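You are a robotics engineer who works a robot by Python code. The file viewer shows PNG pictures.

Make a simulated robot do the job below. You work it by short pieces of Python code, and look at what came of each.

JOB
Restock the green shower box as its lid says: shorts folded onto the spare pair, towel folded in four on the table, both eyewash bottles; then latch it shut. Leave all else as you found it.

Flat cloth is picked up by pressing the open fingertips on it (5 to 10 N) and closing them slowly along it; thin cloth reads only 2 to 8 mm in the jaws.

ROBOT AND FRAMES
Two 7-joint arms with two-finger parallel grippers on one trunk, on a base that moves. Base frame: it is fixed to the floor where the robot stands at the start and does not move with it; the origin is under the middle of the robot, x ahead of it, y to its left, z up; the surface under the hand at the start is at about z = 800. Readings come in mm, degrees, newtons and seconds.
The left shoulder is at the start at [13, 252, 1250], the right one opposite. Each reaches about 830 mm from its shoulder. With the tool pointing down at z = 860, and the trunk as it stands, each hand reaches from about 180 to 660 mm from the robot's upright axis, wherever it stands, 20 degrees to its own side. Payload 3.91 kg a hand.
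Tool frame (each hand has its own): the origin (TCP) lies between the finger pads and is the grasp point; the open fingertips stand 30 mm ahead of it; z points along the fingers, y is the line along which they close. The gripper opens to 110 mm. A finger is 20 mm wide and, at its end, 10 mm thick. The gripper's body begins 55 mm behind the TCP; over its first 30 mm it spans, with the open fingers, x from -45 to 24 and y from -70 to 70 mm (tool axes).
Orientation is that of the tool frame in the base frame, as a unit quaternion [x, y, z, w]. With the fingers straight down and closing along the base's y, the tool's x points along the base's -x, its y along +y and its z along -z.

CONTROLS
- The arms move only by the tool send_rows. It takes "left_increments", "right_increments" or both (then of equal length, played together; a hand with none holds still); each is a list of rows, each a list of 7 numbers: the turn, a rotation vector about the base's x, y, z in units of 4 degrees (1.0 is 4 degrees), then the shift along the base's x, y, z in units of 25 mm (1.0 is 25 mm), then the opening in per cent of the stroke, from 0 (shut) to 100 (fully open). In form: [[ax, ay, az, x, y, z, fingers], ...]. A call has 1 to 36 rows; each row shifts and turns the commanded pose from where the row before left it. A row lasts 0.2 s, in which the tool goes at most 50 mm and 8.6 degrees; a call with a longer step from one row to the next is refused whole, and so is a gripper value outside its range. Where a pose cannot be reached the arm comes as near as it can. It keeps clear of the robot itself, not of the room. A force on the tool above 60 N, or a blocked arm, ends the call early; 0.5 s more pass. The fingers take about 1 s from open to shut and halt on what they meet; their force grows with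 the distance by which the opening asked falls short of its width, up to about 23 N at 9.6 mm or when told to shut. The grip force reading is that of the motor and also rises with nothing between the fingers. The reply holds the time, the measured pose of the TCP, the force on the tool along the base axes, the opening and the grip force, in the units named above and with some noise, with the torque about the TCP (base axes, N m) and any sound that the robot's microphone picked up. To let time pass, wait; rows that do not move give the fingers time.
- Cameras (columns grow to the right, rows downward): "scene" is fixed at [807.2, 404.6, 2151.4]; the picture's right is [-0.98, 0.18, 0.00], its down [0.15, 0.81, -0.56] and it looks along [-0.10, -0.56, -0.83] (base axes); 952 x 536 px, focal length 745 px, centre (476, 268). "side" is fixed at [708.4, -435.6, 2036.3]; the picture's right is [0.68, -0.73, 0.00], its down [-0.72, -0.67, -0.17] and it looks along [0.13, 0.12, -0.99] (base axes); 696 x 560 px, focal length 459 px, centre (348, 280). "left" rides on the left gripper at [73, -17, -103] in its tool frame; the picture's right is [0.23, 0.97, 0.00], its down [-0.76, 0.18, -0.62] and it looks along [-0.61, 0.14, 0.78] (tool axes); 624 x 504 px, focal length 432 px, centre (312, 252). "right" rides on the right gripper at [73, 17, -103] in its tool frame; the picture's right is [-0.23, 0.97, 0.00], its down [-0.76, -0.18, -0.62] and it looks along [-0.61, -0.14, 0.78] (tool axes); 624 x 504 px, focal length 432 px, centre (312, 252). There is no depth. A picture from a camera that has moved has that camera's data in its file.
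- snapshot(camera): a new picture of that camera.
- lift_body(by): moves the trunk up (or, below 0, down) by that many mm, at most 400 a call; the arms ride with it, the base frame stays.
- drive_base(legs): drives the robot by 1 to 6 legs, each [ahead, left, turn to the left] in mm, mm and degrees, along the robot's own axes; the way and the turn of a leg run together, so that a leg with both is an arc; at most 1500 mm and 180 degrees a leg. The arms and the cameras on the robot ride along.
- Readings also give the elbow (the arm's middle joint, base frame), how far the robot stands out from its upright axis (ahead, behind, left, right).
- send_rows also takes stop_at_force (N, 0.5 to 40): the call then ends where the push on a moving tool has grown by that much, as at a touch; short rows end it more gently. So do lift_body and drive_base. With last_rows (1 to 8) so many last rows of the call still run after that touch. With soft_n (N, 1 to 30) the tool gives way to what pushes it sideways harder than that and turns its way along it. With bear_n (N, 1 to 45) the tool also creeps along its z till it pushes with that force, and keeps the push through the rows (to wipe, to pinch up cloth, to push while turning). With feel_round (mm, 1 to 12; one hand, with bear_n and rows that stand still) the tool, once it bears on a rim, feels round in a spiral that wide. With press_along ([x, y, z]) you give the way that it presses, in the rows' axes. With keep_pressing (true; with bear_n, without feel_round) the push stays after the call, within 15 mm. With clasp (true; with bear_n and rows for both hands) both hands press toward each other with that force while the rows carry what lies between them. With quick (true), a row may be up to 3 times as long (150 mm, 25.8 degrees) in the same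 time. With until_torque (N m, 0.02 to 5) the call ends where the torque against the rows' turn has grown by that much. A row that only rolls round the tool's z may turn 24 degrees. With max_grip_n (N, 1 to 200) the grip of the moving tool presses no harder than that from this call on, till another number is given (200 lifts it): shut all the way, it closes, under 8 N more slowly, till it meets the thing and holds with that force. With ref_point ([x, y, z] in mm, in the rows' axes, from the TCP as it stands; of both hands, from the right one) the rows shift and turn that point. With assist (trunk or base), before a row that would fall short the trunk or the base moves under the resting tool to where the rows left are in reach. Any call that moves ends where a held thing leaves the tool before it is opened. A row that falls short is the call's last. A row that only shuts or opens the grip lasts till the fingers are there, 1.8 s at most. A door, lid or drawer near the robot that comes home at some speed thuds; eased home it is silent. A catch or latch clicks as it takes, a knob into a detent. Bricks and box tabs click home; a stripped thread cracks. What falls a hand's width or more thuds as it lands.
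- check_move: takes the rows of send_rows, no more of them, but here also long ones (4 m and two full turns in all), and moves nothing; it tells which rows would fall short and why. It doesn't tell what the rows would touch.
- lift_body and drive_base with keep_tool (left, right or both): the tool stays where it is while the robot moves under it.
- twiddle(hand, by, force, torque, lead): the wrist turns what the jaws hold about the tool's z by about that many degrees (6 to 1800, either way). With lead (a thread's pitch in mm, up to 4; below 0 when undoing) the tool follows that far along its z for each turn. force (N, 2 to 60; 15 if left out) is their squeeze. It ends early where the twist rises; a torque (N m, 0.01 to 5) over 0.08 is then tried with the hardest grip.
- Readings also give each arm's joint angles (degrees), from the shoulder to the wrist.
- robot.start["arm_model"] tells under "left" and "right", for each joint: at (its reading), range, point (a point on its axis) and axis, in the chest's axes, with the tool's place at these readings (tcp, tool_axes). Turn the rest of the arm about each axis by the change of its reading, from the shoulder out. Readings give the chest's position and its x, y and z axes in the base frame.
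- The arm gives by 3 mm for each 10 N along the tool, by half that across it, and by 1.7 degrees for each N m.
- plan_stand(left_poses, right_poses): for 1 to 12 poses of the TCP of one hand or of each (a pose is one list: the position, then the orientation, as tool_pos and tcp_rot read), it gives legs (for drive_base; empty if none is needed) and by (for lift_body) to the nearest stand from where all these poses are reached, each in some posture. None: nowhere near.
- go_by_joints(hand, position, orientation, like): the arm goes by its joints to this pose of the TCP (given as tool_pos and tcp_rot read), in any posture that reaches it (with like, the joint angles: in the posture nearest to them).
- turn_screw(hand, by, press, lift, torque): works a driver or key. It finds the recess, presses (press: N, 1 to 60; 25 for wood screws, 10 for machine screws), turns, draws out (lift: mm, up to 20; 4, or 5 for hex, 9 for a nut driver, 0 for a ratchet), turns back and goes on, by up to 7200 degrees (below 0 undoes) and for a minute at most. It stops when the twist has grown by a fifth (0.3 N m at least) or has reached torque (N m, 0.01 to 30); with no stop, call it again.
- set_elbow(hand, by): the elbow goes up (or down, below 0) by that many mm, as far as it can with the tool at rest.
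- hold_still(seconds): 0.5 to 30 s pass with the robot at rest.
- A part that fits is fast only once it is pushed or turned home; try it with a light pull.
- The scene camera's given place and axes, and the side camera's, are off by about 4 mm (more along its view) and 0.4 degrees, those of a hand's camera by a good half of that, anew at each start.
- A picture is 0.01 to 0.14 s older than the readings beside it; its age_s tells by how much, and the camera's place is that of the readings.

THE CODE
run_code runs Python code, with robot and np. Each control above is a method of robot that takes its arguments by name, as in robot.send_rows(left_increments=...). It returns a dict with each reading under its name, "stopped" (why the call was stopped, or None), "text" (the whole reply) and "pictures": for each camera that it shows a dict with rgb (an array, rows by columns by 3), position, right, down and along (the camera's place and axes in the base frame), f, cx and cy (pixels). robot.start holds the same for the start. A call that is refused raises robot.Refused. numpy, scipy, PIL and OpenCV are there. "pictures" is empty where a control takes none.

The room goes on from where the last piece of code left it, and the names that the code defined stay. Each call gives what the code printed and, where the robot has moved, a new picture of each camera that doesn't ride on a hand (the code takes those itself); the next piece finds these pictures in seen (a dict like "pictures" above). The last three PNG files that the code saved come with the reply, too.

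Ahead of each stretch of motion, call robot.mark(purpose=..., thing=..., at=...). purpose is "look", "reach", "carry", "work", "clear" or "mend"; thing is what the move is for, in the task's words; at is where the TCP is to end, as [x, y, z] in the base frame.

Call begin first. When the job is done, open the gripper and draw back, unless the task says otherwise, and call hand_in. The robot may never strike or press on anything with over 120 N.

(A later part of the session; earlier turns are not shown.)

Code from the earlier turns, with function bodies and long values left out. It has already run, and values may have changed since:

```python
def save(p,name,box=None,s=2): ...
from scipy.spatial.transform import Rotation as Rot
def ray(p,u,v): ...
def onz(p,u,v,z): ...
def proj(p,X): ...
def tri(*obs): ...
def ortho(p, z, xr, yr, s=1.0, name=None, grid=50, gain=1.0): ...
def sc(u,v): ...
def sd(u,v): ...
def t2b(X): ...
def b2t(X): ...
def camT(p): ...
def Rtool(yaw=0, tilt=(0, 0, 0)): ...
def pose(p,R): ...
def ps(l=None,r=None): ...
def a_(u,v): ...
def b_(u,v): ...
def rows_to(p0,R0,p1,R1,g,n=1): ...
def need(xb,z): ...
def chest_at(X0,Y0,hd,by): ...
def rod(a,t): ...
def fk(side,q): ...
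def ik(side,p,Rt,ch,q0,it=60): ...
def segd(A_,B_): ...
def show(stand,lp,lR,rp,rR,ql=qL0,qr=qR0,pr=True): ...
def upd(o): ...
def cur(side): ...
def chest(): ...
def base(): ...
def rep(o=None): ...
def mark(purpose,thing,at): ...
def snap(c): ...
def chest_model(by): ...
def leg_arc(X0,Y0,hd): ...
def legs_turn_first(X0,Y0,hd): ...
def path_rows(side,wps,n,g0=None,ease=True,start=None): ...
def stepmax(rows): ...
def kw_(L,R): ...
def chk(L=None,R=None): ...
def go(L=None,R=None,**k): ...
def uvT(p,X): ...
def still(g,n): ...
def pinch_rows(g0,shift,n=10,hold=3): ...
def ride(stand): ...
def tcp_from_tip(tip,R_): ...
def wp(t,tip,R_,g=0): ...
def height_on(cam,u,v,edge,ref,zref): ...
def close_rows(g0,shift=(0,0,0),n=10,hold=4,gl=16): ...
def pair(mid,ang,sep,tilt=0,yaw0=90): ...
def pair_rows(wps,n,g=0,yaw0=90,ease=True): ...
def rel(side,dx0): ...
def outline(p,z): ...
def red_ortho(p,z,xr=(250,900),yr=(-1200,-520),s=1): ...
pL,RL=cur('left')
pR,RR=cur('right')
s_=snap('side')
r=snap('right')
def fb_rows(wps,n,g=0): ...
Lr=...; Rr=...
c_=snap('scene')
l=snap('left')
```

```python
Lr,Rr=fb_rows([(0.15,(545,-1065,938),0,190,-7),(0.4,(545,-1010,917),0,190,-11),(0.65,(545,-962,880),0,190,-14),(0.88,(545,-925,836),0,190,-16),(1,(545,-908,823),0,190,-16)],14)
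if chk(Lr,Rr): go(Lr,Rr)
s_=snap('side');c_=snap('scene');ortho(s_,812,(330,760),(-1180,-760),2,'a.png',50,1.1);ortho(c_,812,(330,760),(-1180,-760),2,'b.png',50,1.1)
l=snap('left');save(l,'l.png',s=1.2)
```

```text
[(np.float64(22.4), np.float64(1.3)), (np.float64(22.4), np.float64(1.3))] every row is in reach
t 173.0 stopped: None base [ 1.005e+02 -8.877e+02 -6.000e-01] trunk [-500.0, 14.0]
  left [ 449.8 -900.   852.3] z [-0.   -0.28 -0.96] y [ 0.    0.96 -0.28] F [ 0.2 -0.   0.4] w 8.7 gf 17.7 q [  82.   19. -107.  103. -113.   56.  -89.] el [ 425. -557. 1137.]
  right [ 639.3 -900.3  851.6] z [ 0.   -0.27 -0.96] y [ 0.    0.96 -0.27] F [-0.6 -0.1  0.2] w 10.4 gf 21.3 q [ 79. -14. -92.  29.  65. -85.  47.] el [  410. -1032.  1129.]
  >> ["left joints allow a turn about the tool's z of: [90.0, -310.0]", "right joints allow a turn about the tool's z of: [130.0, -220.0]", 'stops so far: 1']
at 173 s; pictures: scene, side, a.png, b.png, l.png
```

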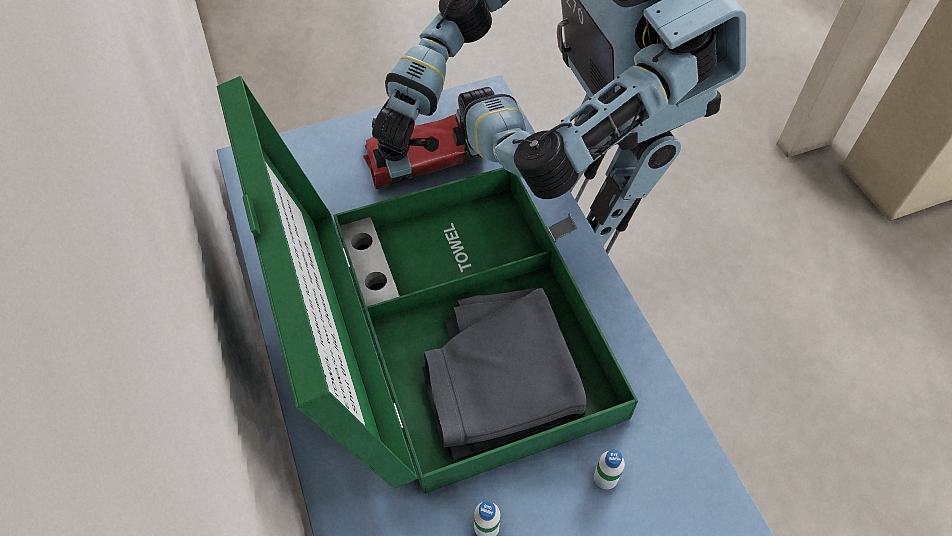

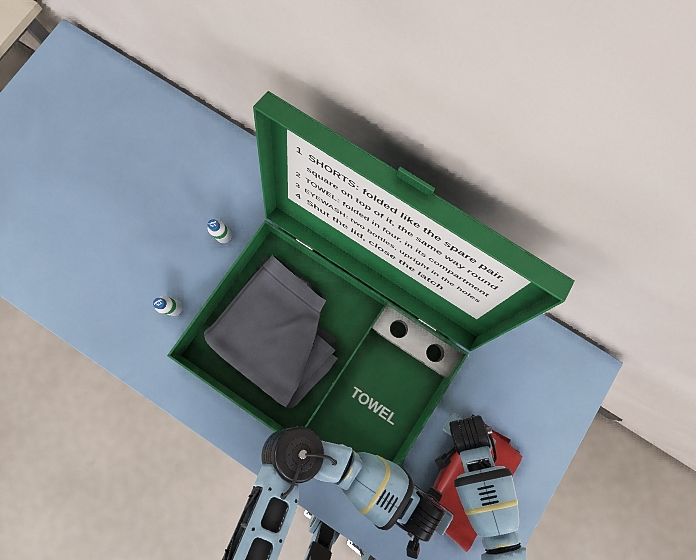

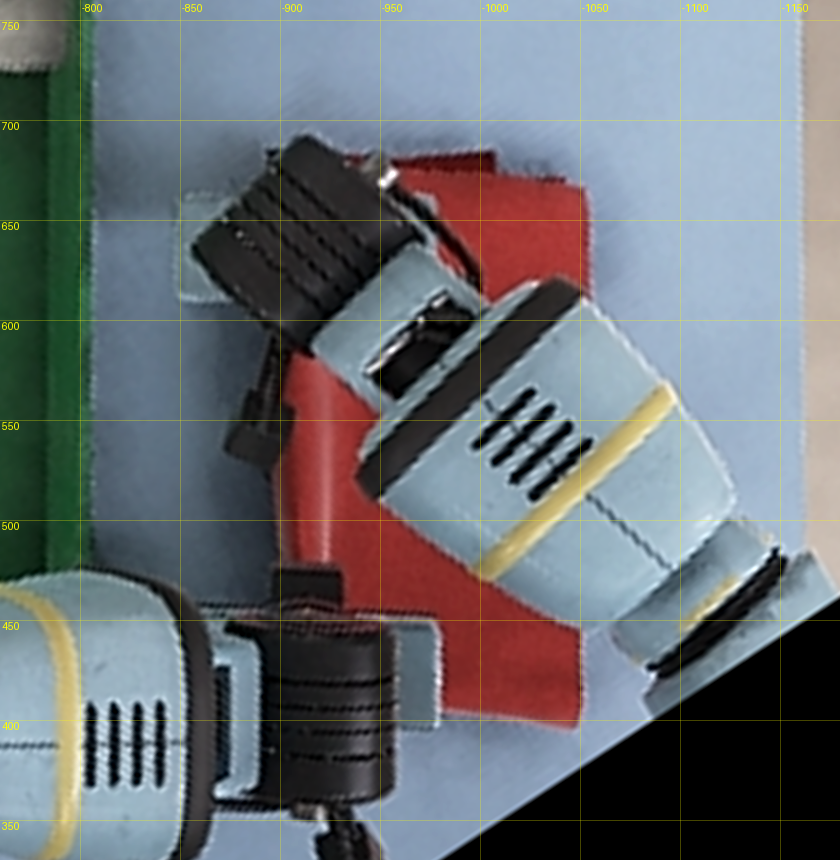

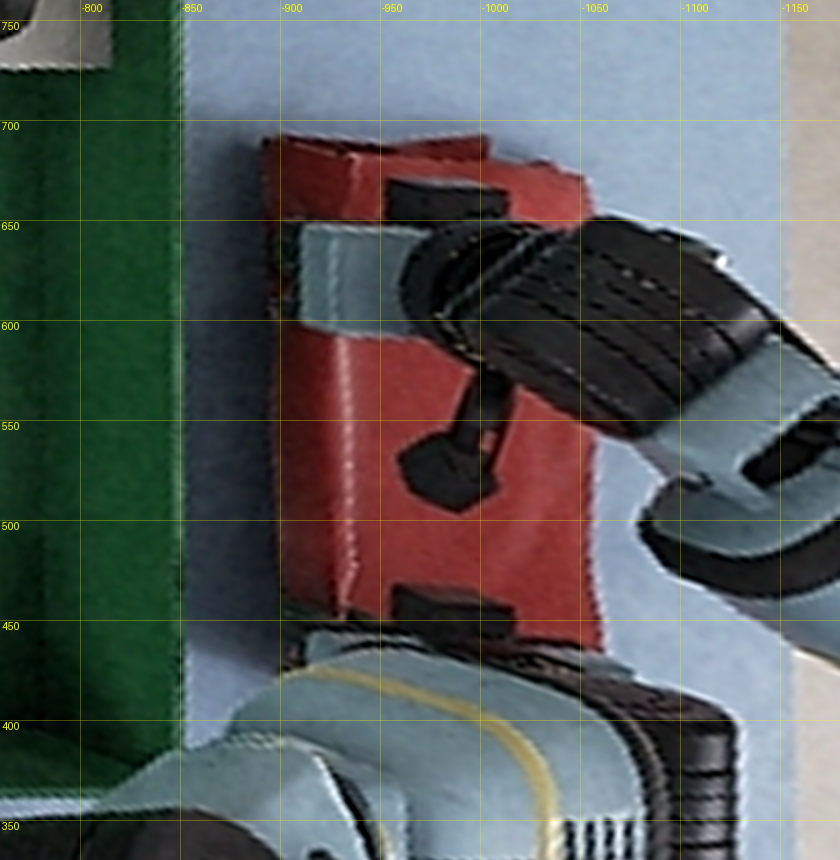

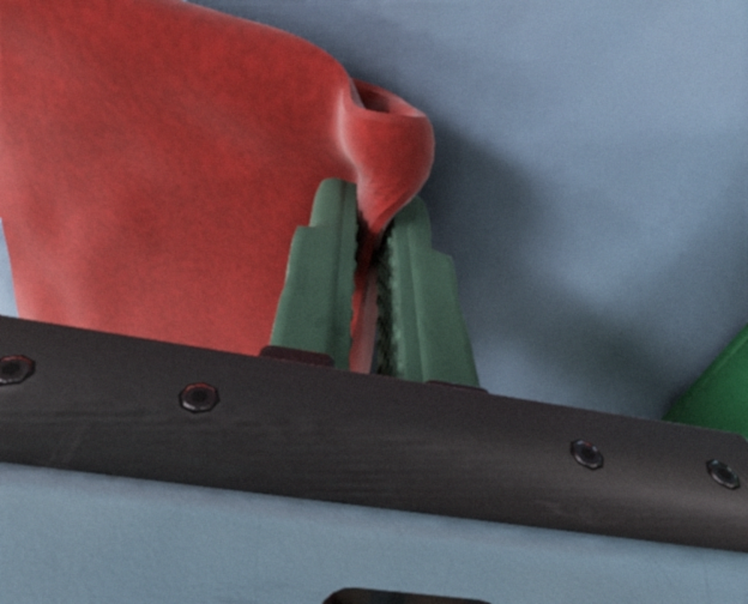

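```python
mark('clear','towel',(640,-885,930))
def rel2(side):
    p,R_=cur(side);X=p[0]
    return path_rows(side,[wp(0.2,(X,-899,824),Rtool(0,(-13,0,0)),26),wp(0.5,(X,-874,826),Rtool(0,(-6,0,0)),30),wp(0.7,(X,-872,852),Rtool(0,(-3,0,0)),36),wp(1,(X,-892,905),Rtool(0),42)],11,g0=14,ease=False)
Lr,Rr=rel2('left'),rel2('right')
if chk(Lr,Rr): go(Lr,Rr)
s_=snap('side');c_=snap('scene');l=snap('left');r=snap('right')
ortho(s_,815,(330,760),(-1120,-780),2,'a.png',50,1.1);ortho(r,815,(330,760),(-1120,-780),2,'r.png',50,1.1);ortho(l,815,(330,760),(-1120,-780),2,'l.png',50,1.1)
```

```text
[(np.float64(20.4), np.float64(2.1)), (np.float64(20.4), np.float64(2.1))] every row is in reach
t 175.7 stopped: None base [ 1.005e+02 -8.877e+02 -6.000e-01] trunk [-500.0, 14.0]
  left [ 449.9 -891.5  934.9] z [ 0.   -0.01 -1.  ] y [-0.    1.   -0.01] F [-0.3  0.1 -0.5] w 46.7 gf 0.1 q [  94.   13. -104.  106. -101.   77.  -85.] el [ 447. -592. 1200.]
  right [ 639.4 -892.   935.6] z [ 0. -0. -1.] y [ 0.  1. -0.] F [-0.2  0.  -0.1] w 46.7 gf 0.1 q [ 84.   2. -83.  57.  73. -86.  54.] el [  437. -1124.  1155.]
  >> ["left joints allow a turn about the tool's z of: [80.0, -270.0]", "right joints allow a turn about the tool's z of: [120.0, -220.0]", 'stops so far: 1']
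at 176 s; pictures: scene, side, a.png, r.png, l.png
```

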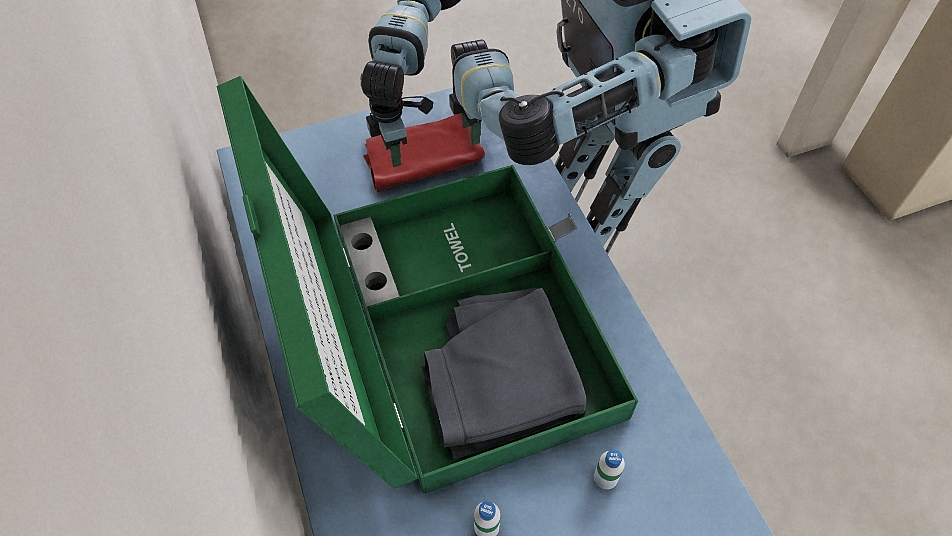

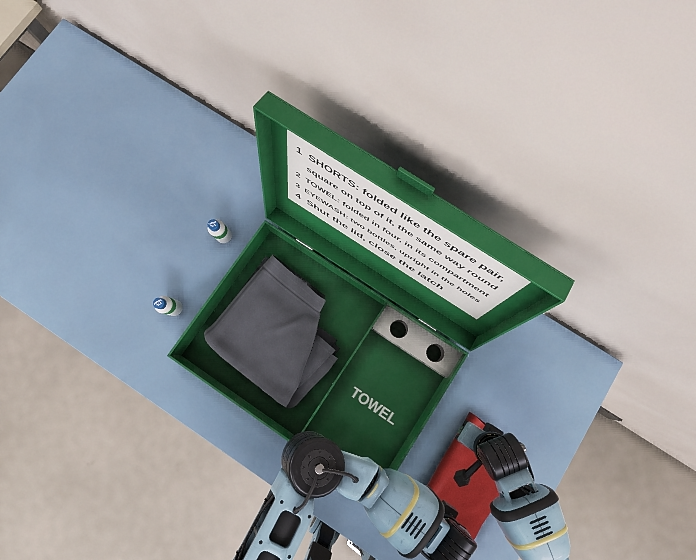

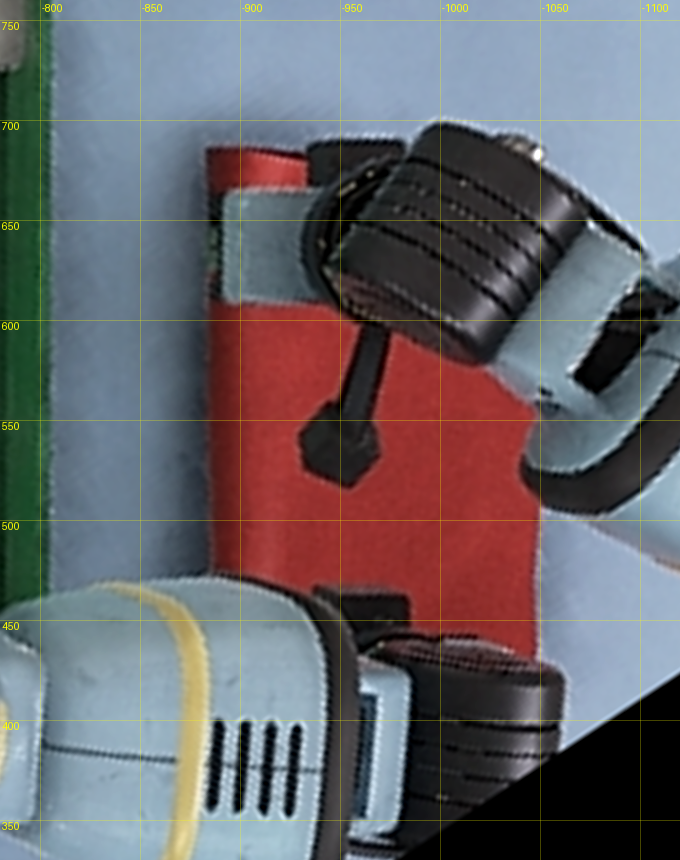

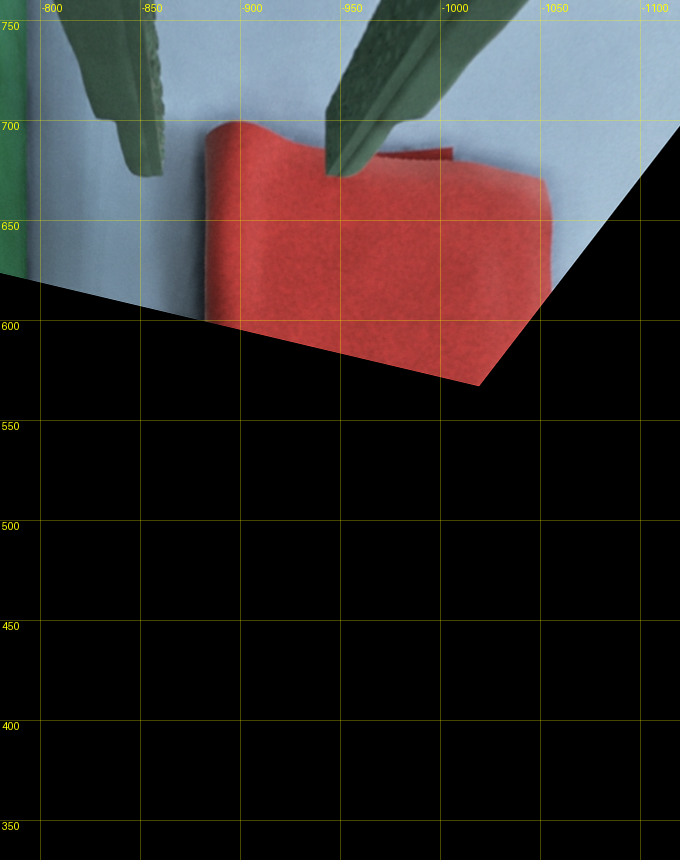

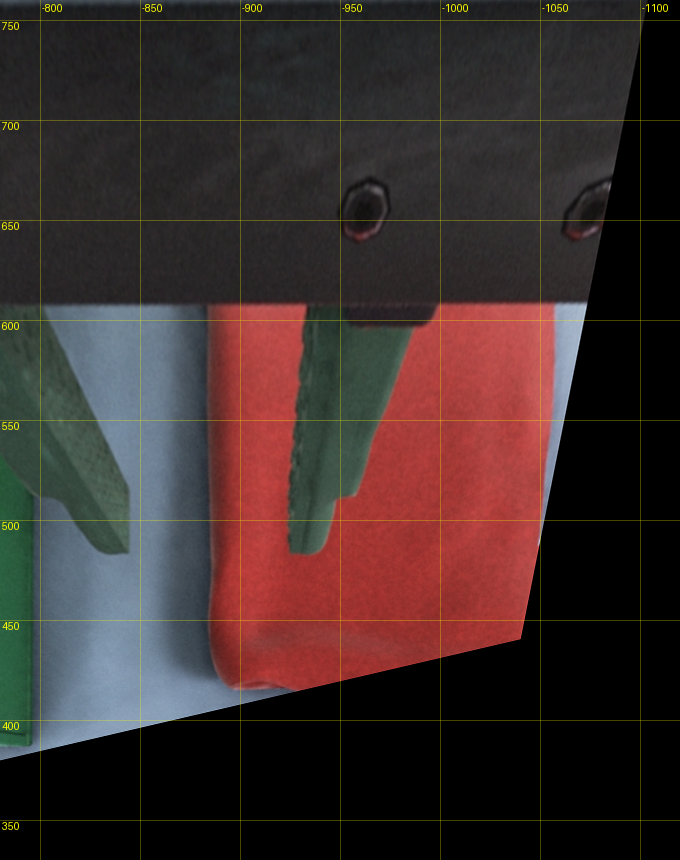

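```python
rep(robot.hold_still(seconds=1.0))
mark('reach','towel',(640,-903,843))
Rg=Rtool(0,(-7,0,0))
Lr=path_rows('left',[wp(0.6,(456,-904,850),Rg,50),wp(1,(456,-905,817),Rg,50)],7)
Rr=path_rows('right',[wp(0.6,(642,-902,850),Rg,50),wp(1,(642,-903,817),Rg,50)],7)
if chk(Lr,Rr):
    go(Lr,Rr)
    o=go(still(50,4),still(50,4),bear_n=3)
l=snap('left');r=snap('right');save(l,'l.png',s=1.2);save(r,'r.png',s=1.2)
```

```text
t 176.7 stopped: None base [ 1.005e+02 -8.877e+02 -6.000e-01] trunk [-500.0, 14.0]
  left [ 450.1 -891.4  935. ] z [ 0.   -0.01 -1.  ] y [-0.    1.   -0.01] F [-0.2  0.3 -0.5] w 46.7 gf 0.0 q [  94.   13. -104.  106. -101.   77.  -85.] el [ 447. -591. 1200.]
  right [ 640.6 -892.2  935.4] z [ 0. -0. -1.] y [ 0.  1. -0.] F [-0.3 -0.  -0.4] w 46.7 gf 0.0 q [ 84.   2. -83.  57.  73. -86.  54.] el [  437. -1123.  1156.]
  >> ['stops so far: 1']
[(np.float64(15.8), np.float64(2.0)), (np.float64(15.8), np.float64(2.0))] every row is in reach
t 178.4 stopped: None base [ 1.005e+02 -8.877e+02 -6.000e-01] trunk [-500.0, 14.0]
  left [ 455.9 -901.7  847.3] z [ 0.   -0.12 -0.99] y [-0.    0.99 -0.12] F [-0.2  0.3  0.5] w 55.4 gf 0.0 q [  84.   13. -108.   98. -110.   65.  -89.] el [ 434. -590. 1143.]
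  right [ 641.9 -899.2  847.1] z [-0.   -0.12 -0.99] y [ 0.    0.99 -0.12] F [-0.2  0.2  0.3] w 54.5 gf 0.1 q [ 78.  -7. -87.  38.  67. -81.  47.] el [  418. -1071.  1122.]
  >> ["left joints allow a turn about the tool's z of: [90.0, -300.0]", "right joints allow a turn about the tool's z of: [130.0, -220.0]", 'stops so far: 1']
t 179.6 stopped: None base [ 1.005e+02 -8.877e+02 -6.000e-01] trunk [-500.0, 14.0]
  left [ 455.2 -901.7  844.2] z [ 0.   -0.12 -0.99] y [-0.    0.99 -0.12] F [0.3 0.6 1.5] w 55.4 gf 0.1 q [  84.   13. -108.   97. -111.   65.  -89.] el [ 433. -591. 1141.]
  right [ 641.5 -899.1  843.8] z [-0.   -0.12 -0.99] y [ 0.    0.99 -0.12] F [0.1 0.3 1.7] w 54.5 gf 0.1 q [ 77.  -7. -87.  37.  67. -80.  47.] el [  417. -1069.  1120.]
  >> ["left joints allow a turn about the tool's z of: [90.0, -300.0]", "right joints allow a turn about the tool's z of: [130.0, -220.0]", 'stops so far: 1']
at 180 s; pictures: scene, side, l.png, r.png
```

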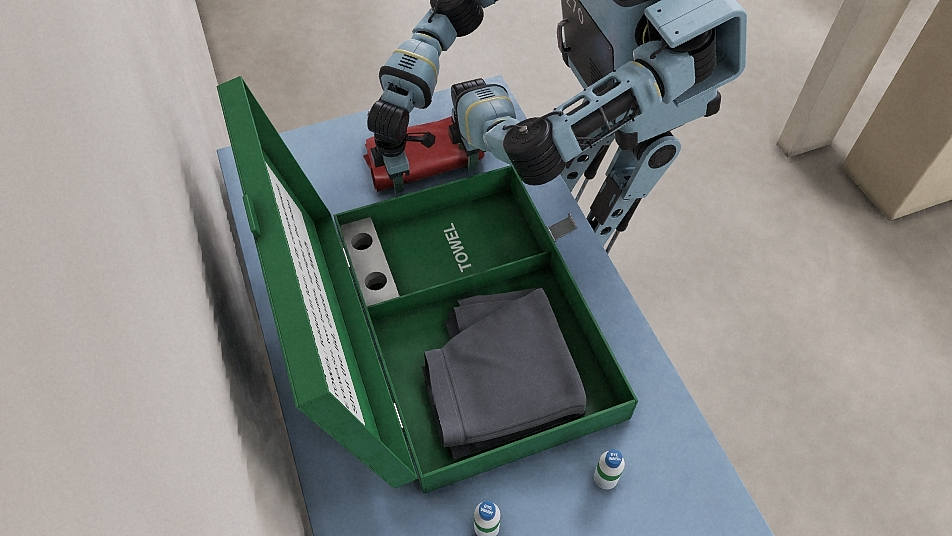

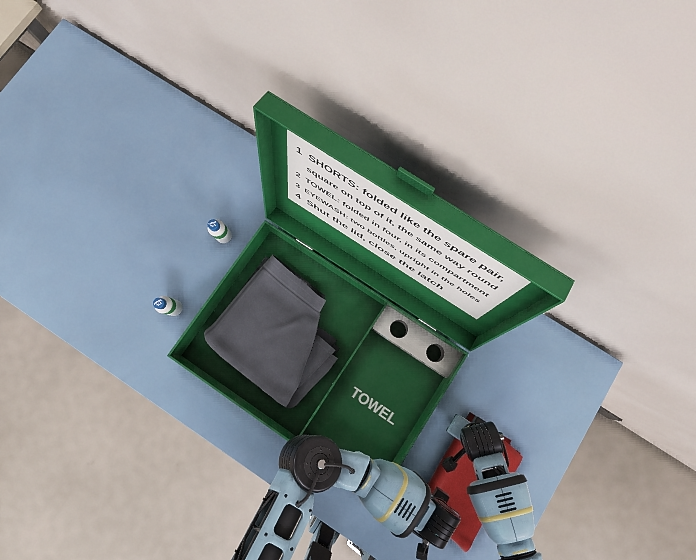

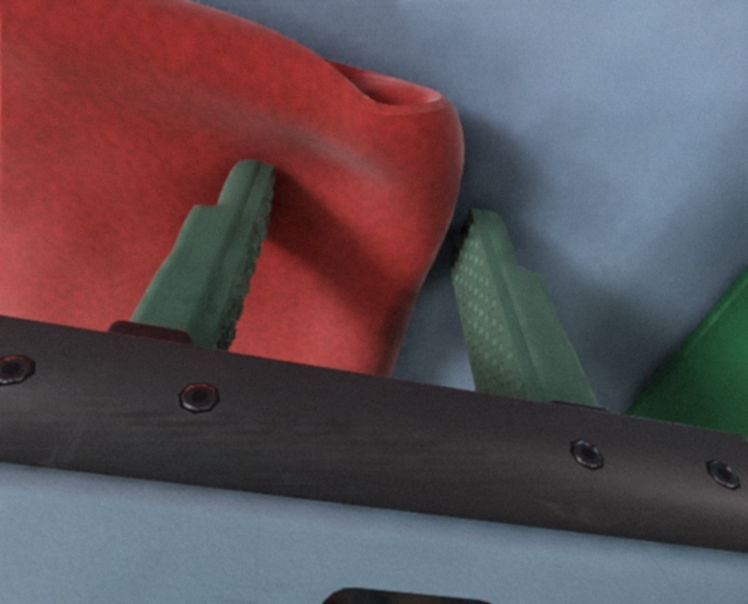

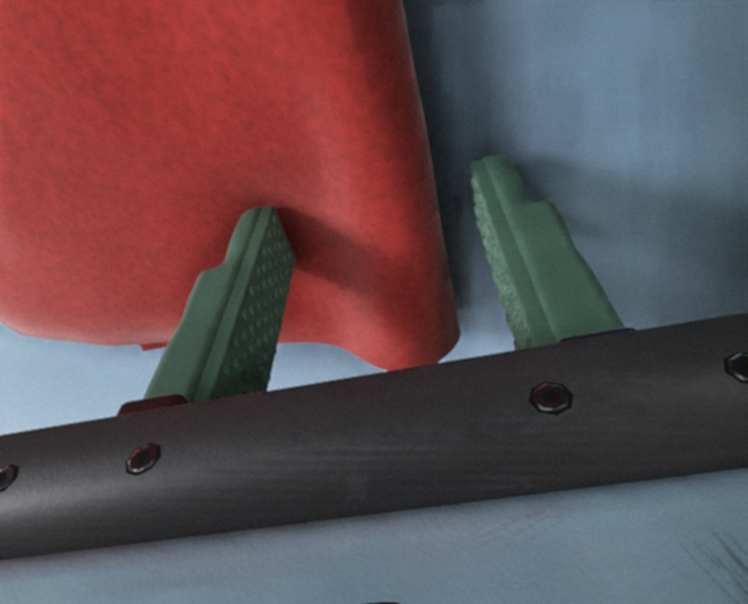

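```python
o=go(close_rows(50,(0,6,0),n=7,hold=2,gl=19),close_rows(50,(0,6,0),n=7,hold=2,gl=19),bear_n=2)
l=snap('left');r=snap('right');c_=snap('scene');save(l,'l.png',s=1.2);save(r,'r.png',s=1.2);ortho(c_,812,(330,760),(-1120,-780),2,'b.png',50,1.1)
```

```text
t 184.1 stopped: None base [ 1.005e+02 -8.877e+02 -6.000e-01] trunk [-500.0, 14.0]
  left [ 456.9 -896.2  848.1] z [ 0.   -0.11 -0.99] y [ 0.    0.99 -0.11] F [ 1.5 -0.6  4.2] w 9.3 gf 22.5 q [  84.   14. -108.   98. -110.   65.  -89.] el [ 434. -586. 1144.]
  right [ 641.5 -893.   845.6] z [-0.   -0.13 -0.99] y [-0.    0.99 -0.13] F [-1.1  0.7  2.9] w 8.7 gf 22.8 q [ 78.  -9. -87.  35.  66. -80.  46.] el [  416. -1059.  1122.]
  >> ["left joints allow a turn about the tool's z of: [90.0, -300.0]", "right joints allow a turn about the tool's z of: [130.0, -220.0]", 'stops so far: 1']
at 184 s; pictures: scene, side, l.png, r.png, b.png
```

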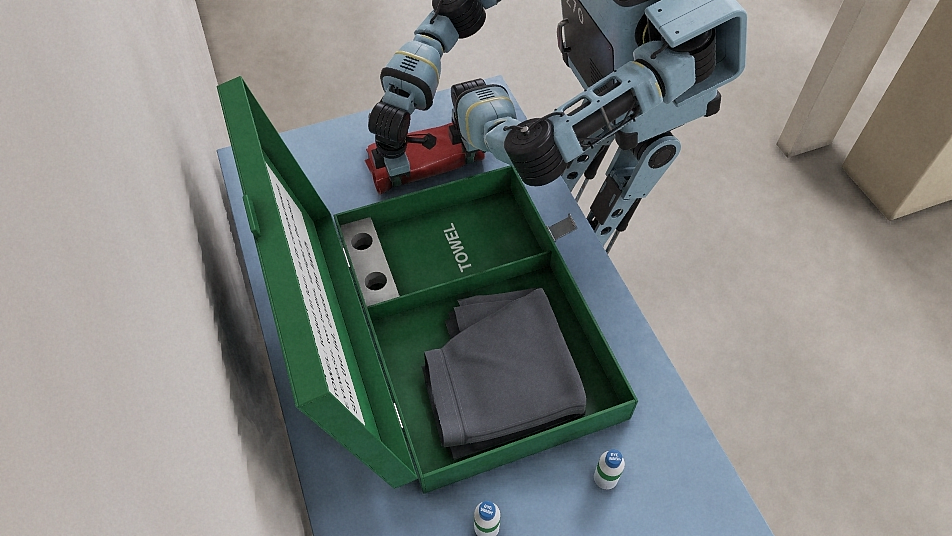

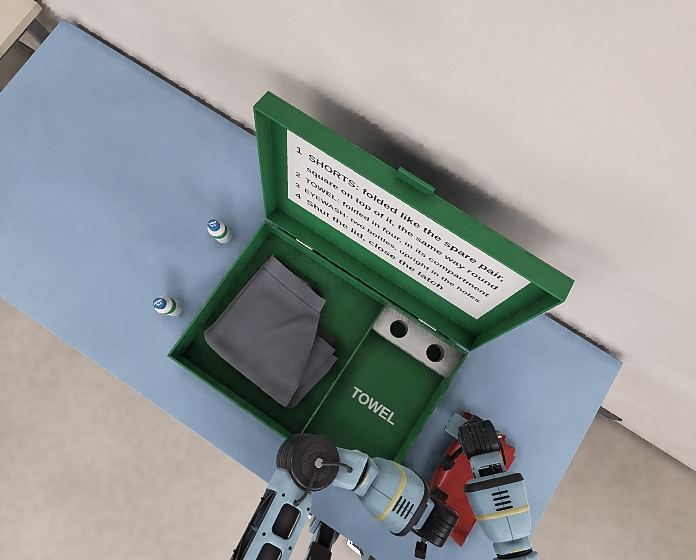

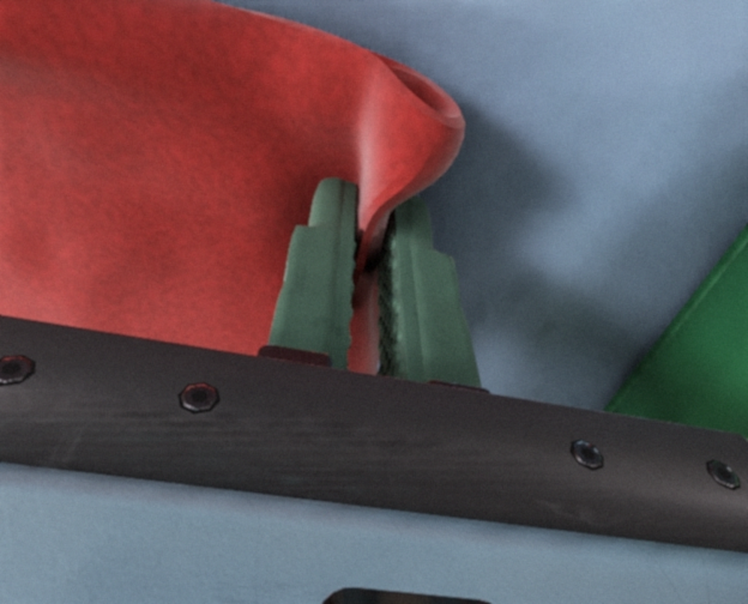

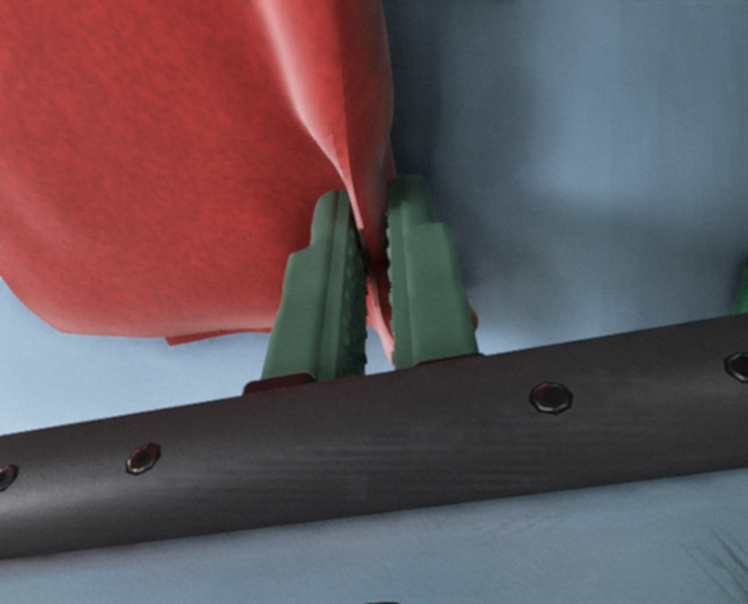

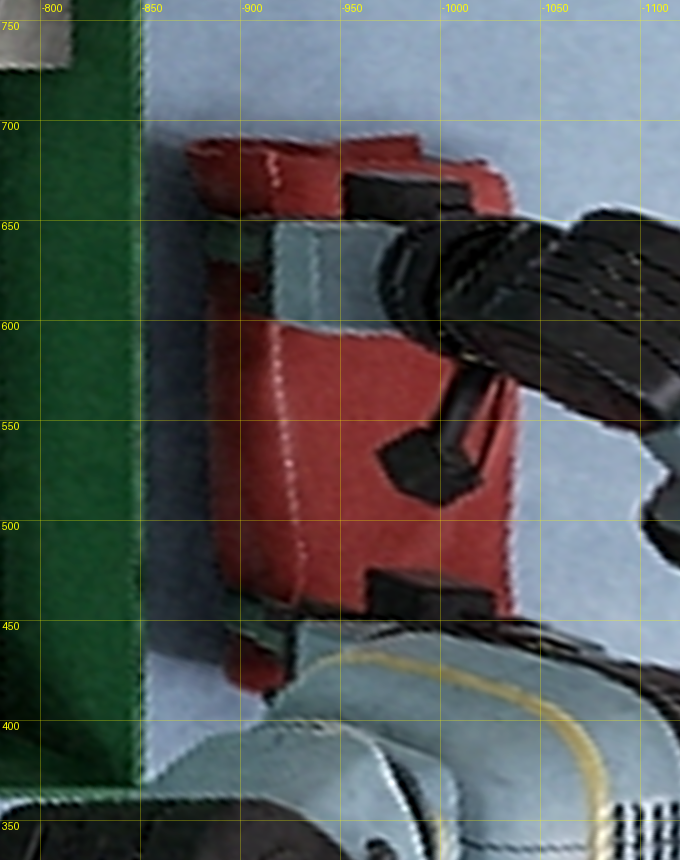

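```python
mark('carry','towel',(652,-595,850))
Lr,Rr=fb_rows([(0.35,(549,-935,895),1,185,-6),(0.7,(549,-955,990),0.5,185.5,-4),(1,(545,-960,1058),0,186,-3)],13)
if chk(Lr,Rr):
    go(Lr,Rr)
    c_=snap('scene');save(c_,'b.png',(300,0,560,220),3.5)
    l=snap('left');save(l,'l.png',s=1.2)
```

```text
[(np.float64(27.9), np.float64(0.6)), (np.float64(27.9), np.float64(0.6))] every row is in reach
t 187.1 stopped: None base [ 1.005e+02 -8.877e+02 -6.000e-01] trunk [-500.0, 14.0]
  left [ 450.8 -957.4 1086.4] z [-0.   -0.06 -1.  ] y [ 0.    1.   -0.06] F [ 1.5  0.3 -0.8] w 8.7 gf 22.8 q [104.   5. -89. 100. -86.  87. -84.] el [ 453. -637. 1270.]
  right [ 638.5 -959.2 1086.5] z [-0.   -0.05 -1.  ] y [ 0.    1.   -0.05] F [-1.7  0.2 -0.7] w 8.4 gf 21.8 q [  95.   13.  -75.   71.   79. -103.   56.] el [  447. -1185.  1223.]
  >> ["left joints allow a turn about the tool's z of: [80.0, -260.0]", "right joints allow a turn about the tool's z of: [120.0, -220.0]", 'stops so far: 1']
at 188 s; pictures: scene, side, b.png, l.png
```

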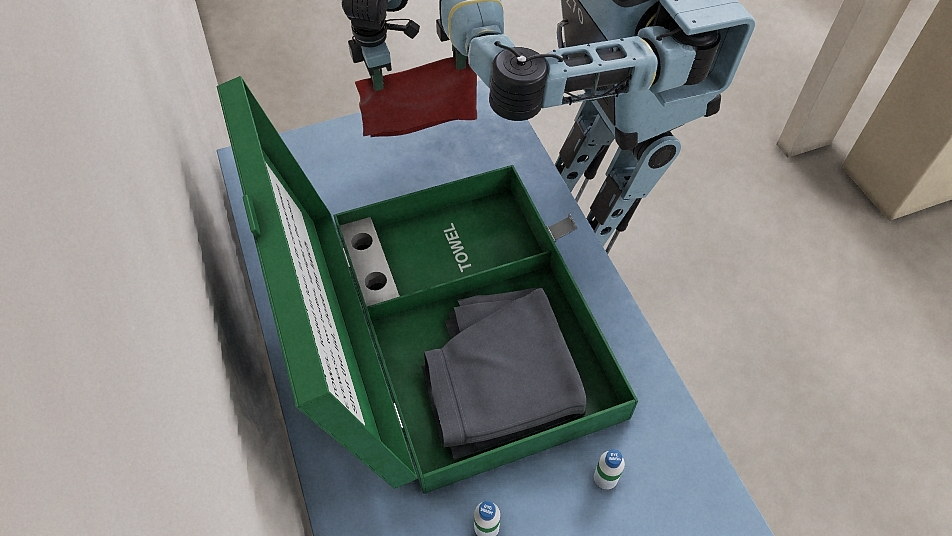

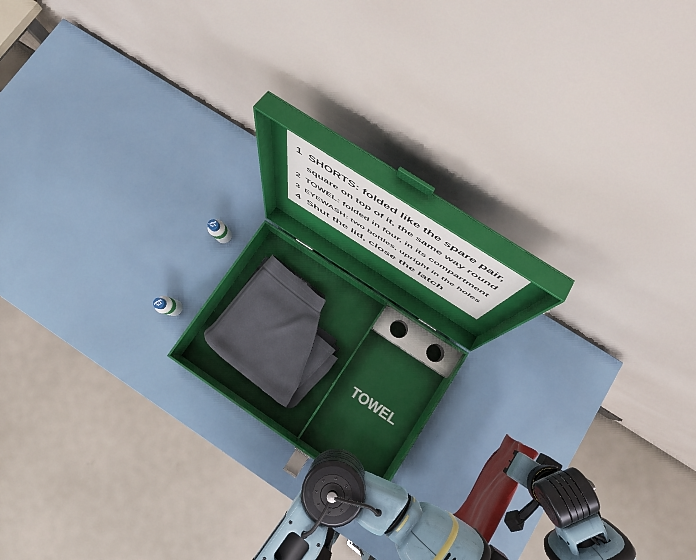

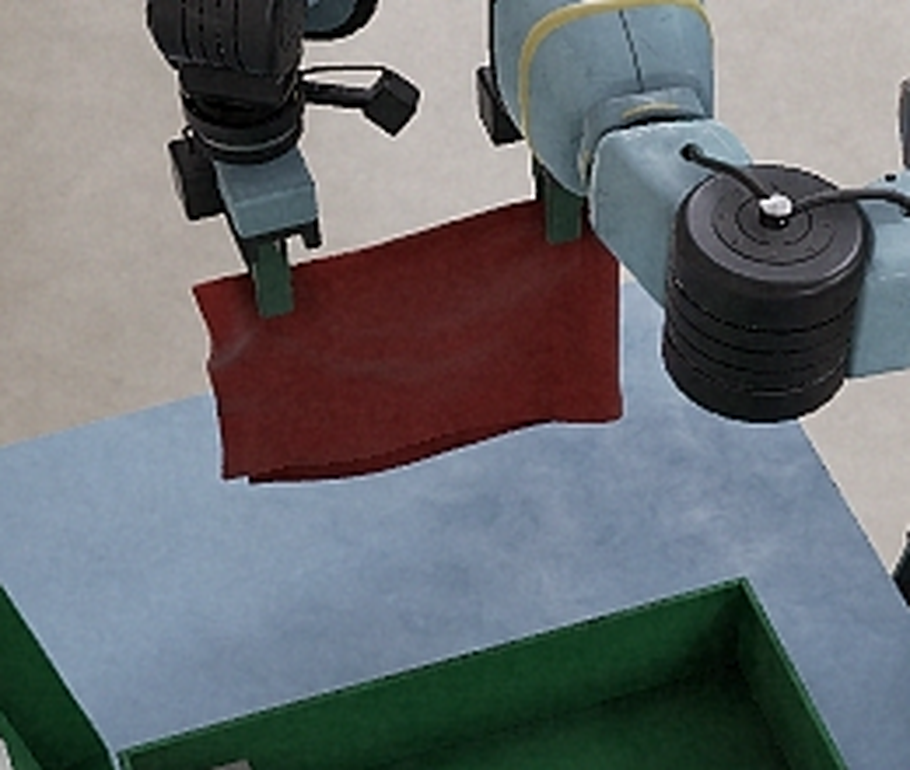

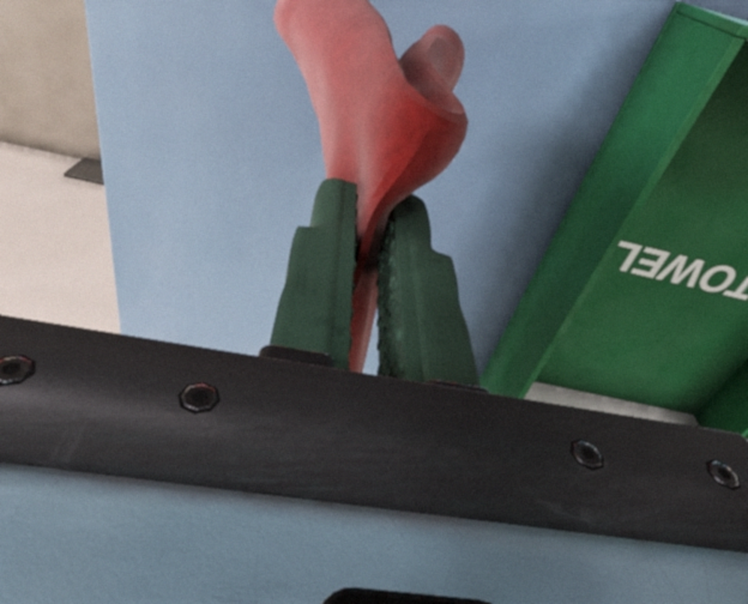

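```python
x,y,h=base()
rep(robot.drive_base(legs=[leg_arc(122,-610,h)]))
Lr,Rr=fb_rows([(0.45,(556,-745,1035),0,186,-3),(0.75,(556,-758,985),0,186,-4),(1,(556,-755,945),0,186,-5)],10)
if chk(Lr,Rr): go(Lr,Rr)
c_=snap('scene');s_=snap('side');save(c_,'b.png',(320,60,580,300),3.5);save(s_,'a.png',(300,320,500,520),4.5)
l=snap('left');save(l,'l.png',s=1.2)
```

```text
t 191.4 stopped: None base [ 1.212e+02 -6.045e+02  1.000e-01] trunk [-500.0, 15.0]
  left [ 470.5 -676.2 1085.8] z [-0.   -0.06 -1.  ] y [-0.    1.   -0.06] F [ 0.8  0.5 -0.8] w 8.7 gf 22.8 q [104.   5. -89. 100. -86.  87. -84.] el [ 470. -357. 1270.]
  right [ 657.7 -676.7 1086.6] z [-0.   -0.05 -1.  ] y [-0.01  1.   -0.05] F [-1.6  0.3 -0.4] w 8.4 gf 21.7 q [  95.   13.  -75.   71.   79. -103.   56.] el [ 468. -905. 1223.]
  >> ['stops so far: 1']
[(np.float64(22.5), np.float64(0.4)), (np.float64(22.5), np.float64(0.4))] every row is in reach
t 194.0 stopped: None base [ 1.212e+02 -6.050e+02  1.000e-01] trunk [-500.0, 15.0]
  left [ 463.2 -754.1  975.3] z [ 0.   -0.08 -1.  ] y [ 0.    1.   -0.08] F [ 0.6  0.1 -0.2] w 8.7 gf 22.7 q [ 95.  -8. -98.  86. -96.  77. -85.] el [ 460. -433. 1209.]
  right [ 649.5 -754.3  974.9] z [ 0.   -0.08 -1.  ] y [ 0.    1.   -0.08] F [-0.9  0.2  0. ] w 8.4 gf 22.3 q [ 85.  24. -79.  79.  72. -95.  54.] el [ 443. -968. 1165.]
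  >> ["left joints allow a turn about the tool's z of: [80.0, -260.0]", "right joints allow a turn about the tool's z of: [120.0, -220.0]", 'stops so far: 1']
at 195 s; pictures: scene, side, b.png, a.png, l.png
```

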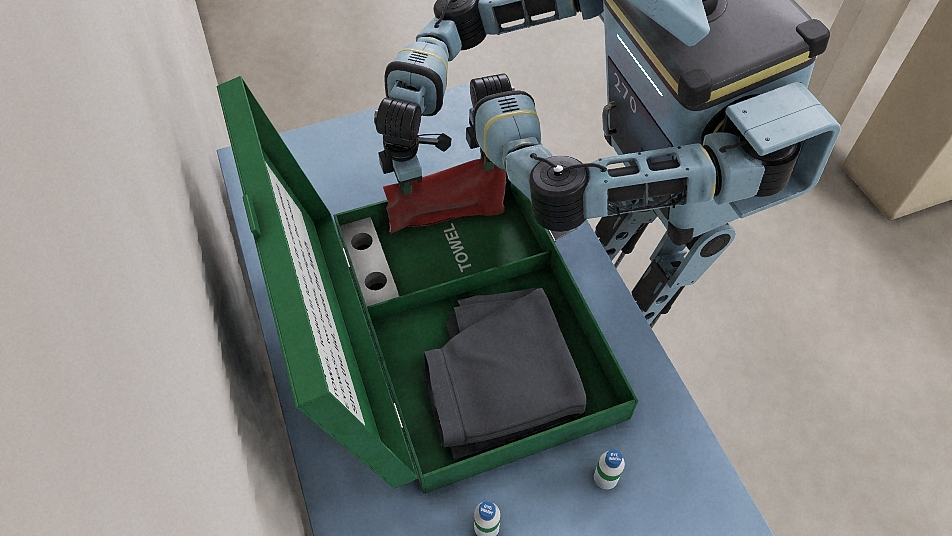

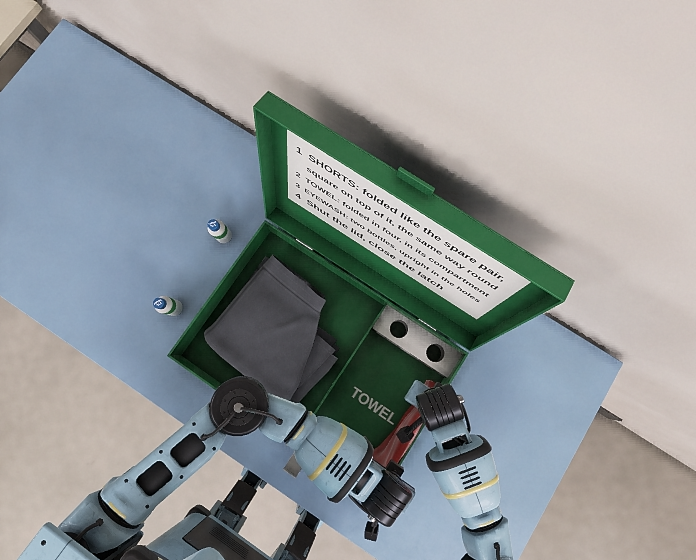

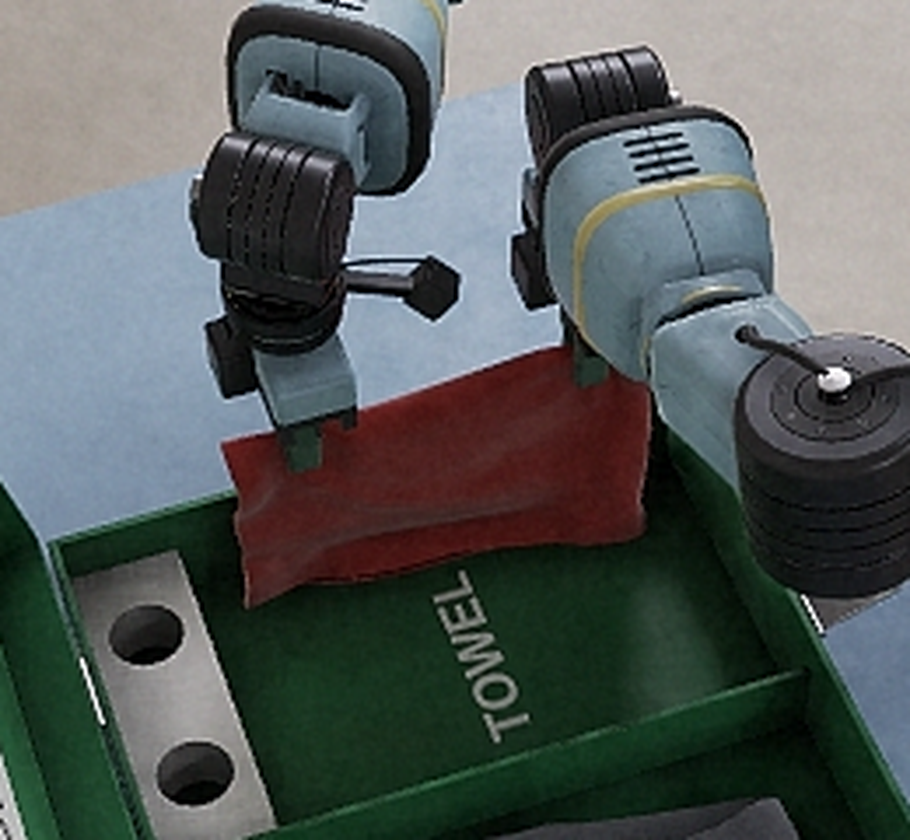

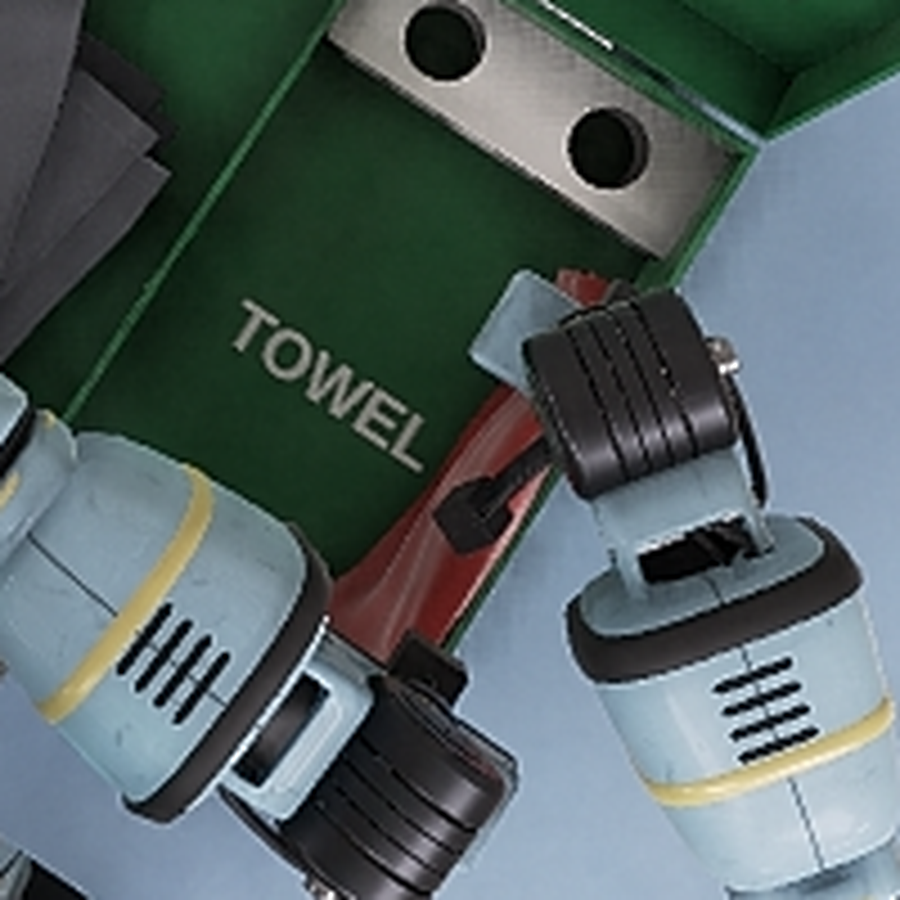

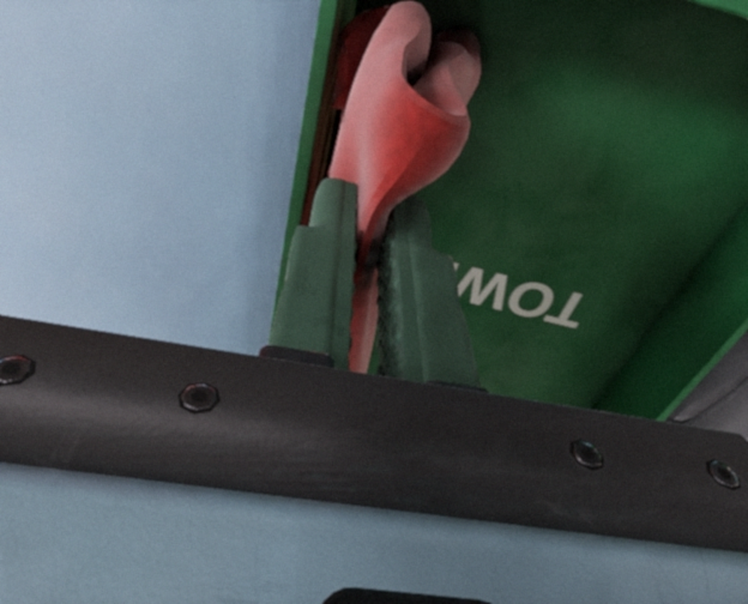

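```python
Lr,Rr=fb_rows([(0.2,(556,-722,936),0,186,-8),(0.45,(556,-678,912),0,186,-11),(0.7,(556,-642,872),0,186,-13),(0.9,(556,-616,832),0,186,-14),(1,(556,-604,823),0,186,-14)],13)
if chk(Lr,Rr): go(Lr,Rr)
c_=snap('scene');s_=snap('side');r=snap('right')
ortho(c_,815,(370,820),(-830,-520),2,'b.png',50,1.1);save(r,'r.png',s=1.2)
l=snap('left');save(l,'l.png',s=1.2)
```

```text
[(np.float64(21.9), np.float64(1.2)), (np.float64(21.9), np.float64(1.2))] every row is in reach
t 199.6 stopped: None base [ 1.212e+02 -6.050e+02  1.000e-01] trunk [-500.0, 15.0]
  left [ 463.1 -597.7  852.2] z [-0.01 -0.25 -0.97] y [ 0.    0.97 -0.25] F [ 0.4 -1.3  2.9] w 9.0 gf 23.7 q [  83.   22. -108.  106. -113.   58.  -90.] el [ 439. -261. 1141.]
  right [ 648.6 -597.   852.5] z [-0.01 -0.25 -0.97] y [-0.    0.97 -0.25] F [-0.4 -1.9  1. ] w 8.4 gf 21.9 q [ 78. -16. -87.  27.  61. -86.  47.] el [ 424. -738. 1126.]
  >> ["left joints allow a turn about the tool's z of: [100.0, -310.0]", "right joints allow a turn about the tool's z of: [120.0, -220.0]", 'stops so far: 1']
at 200 s; pictures: scene, side, b.png, r.png, l.png
```

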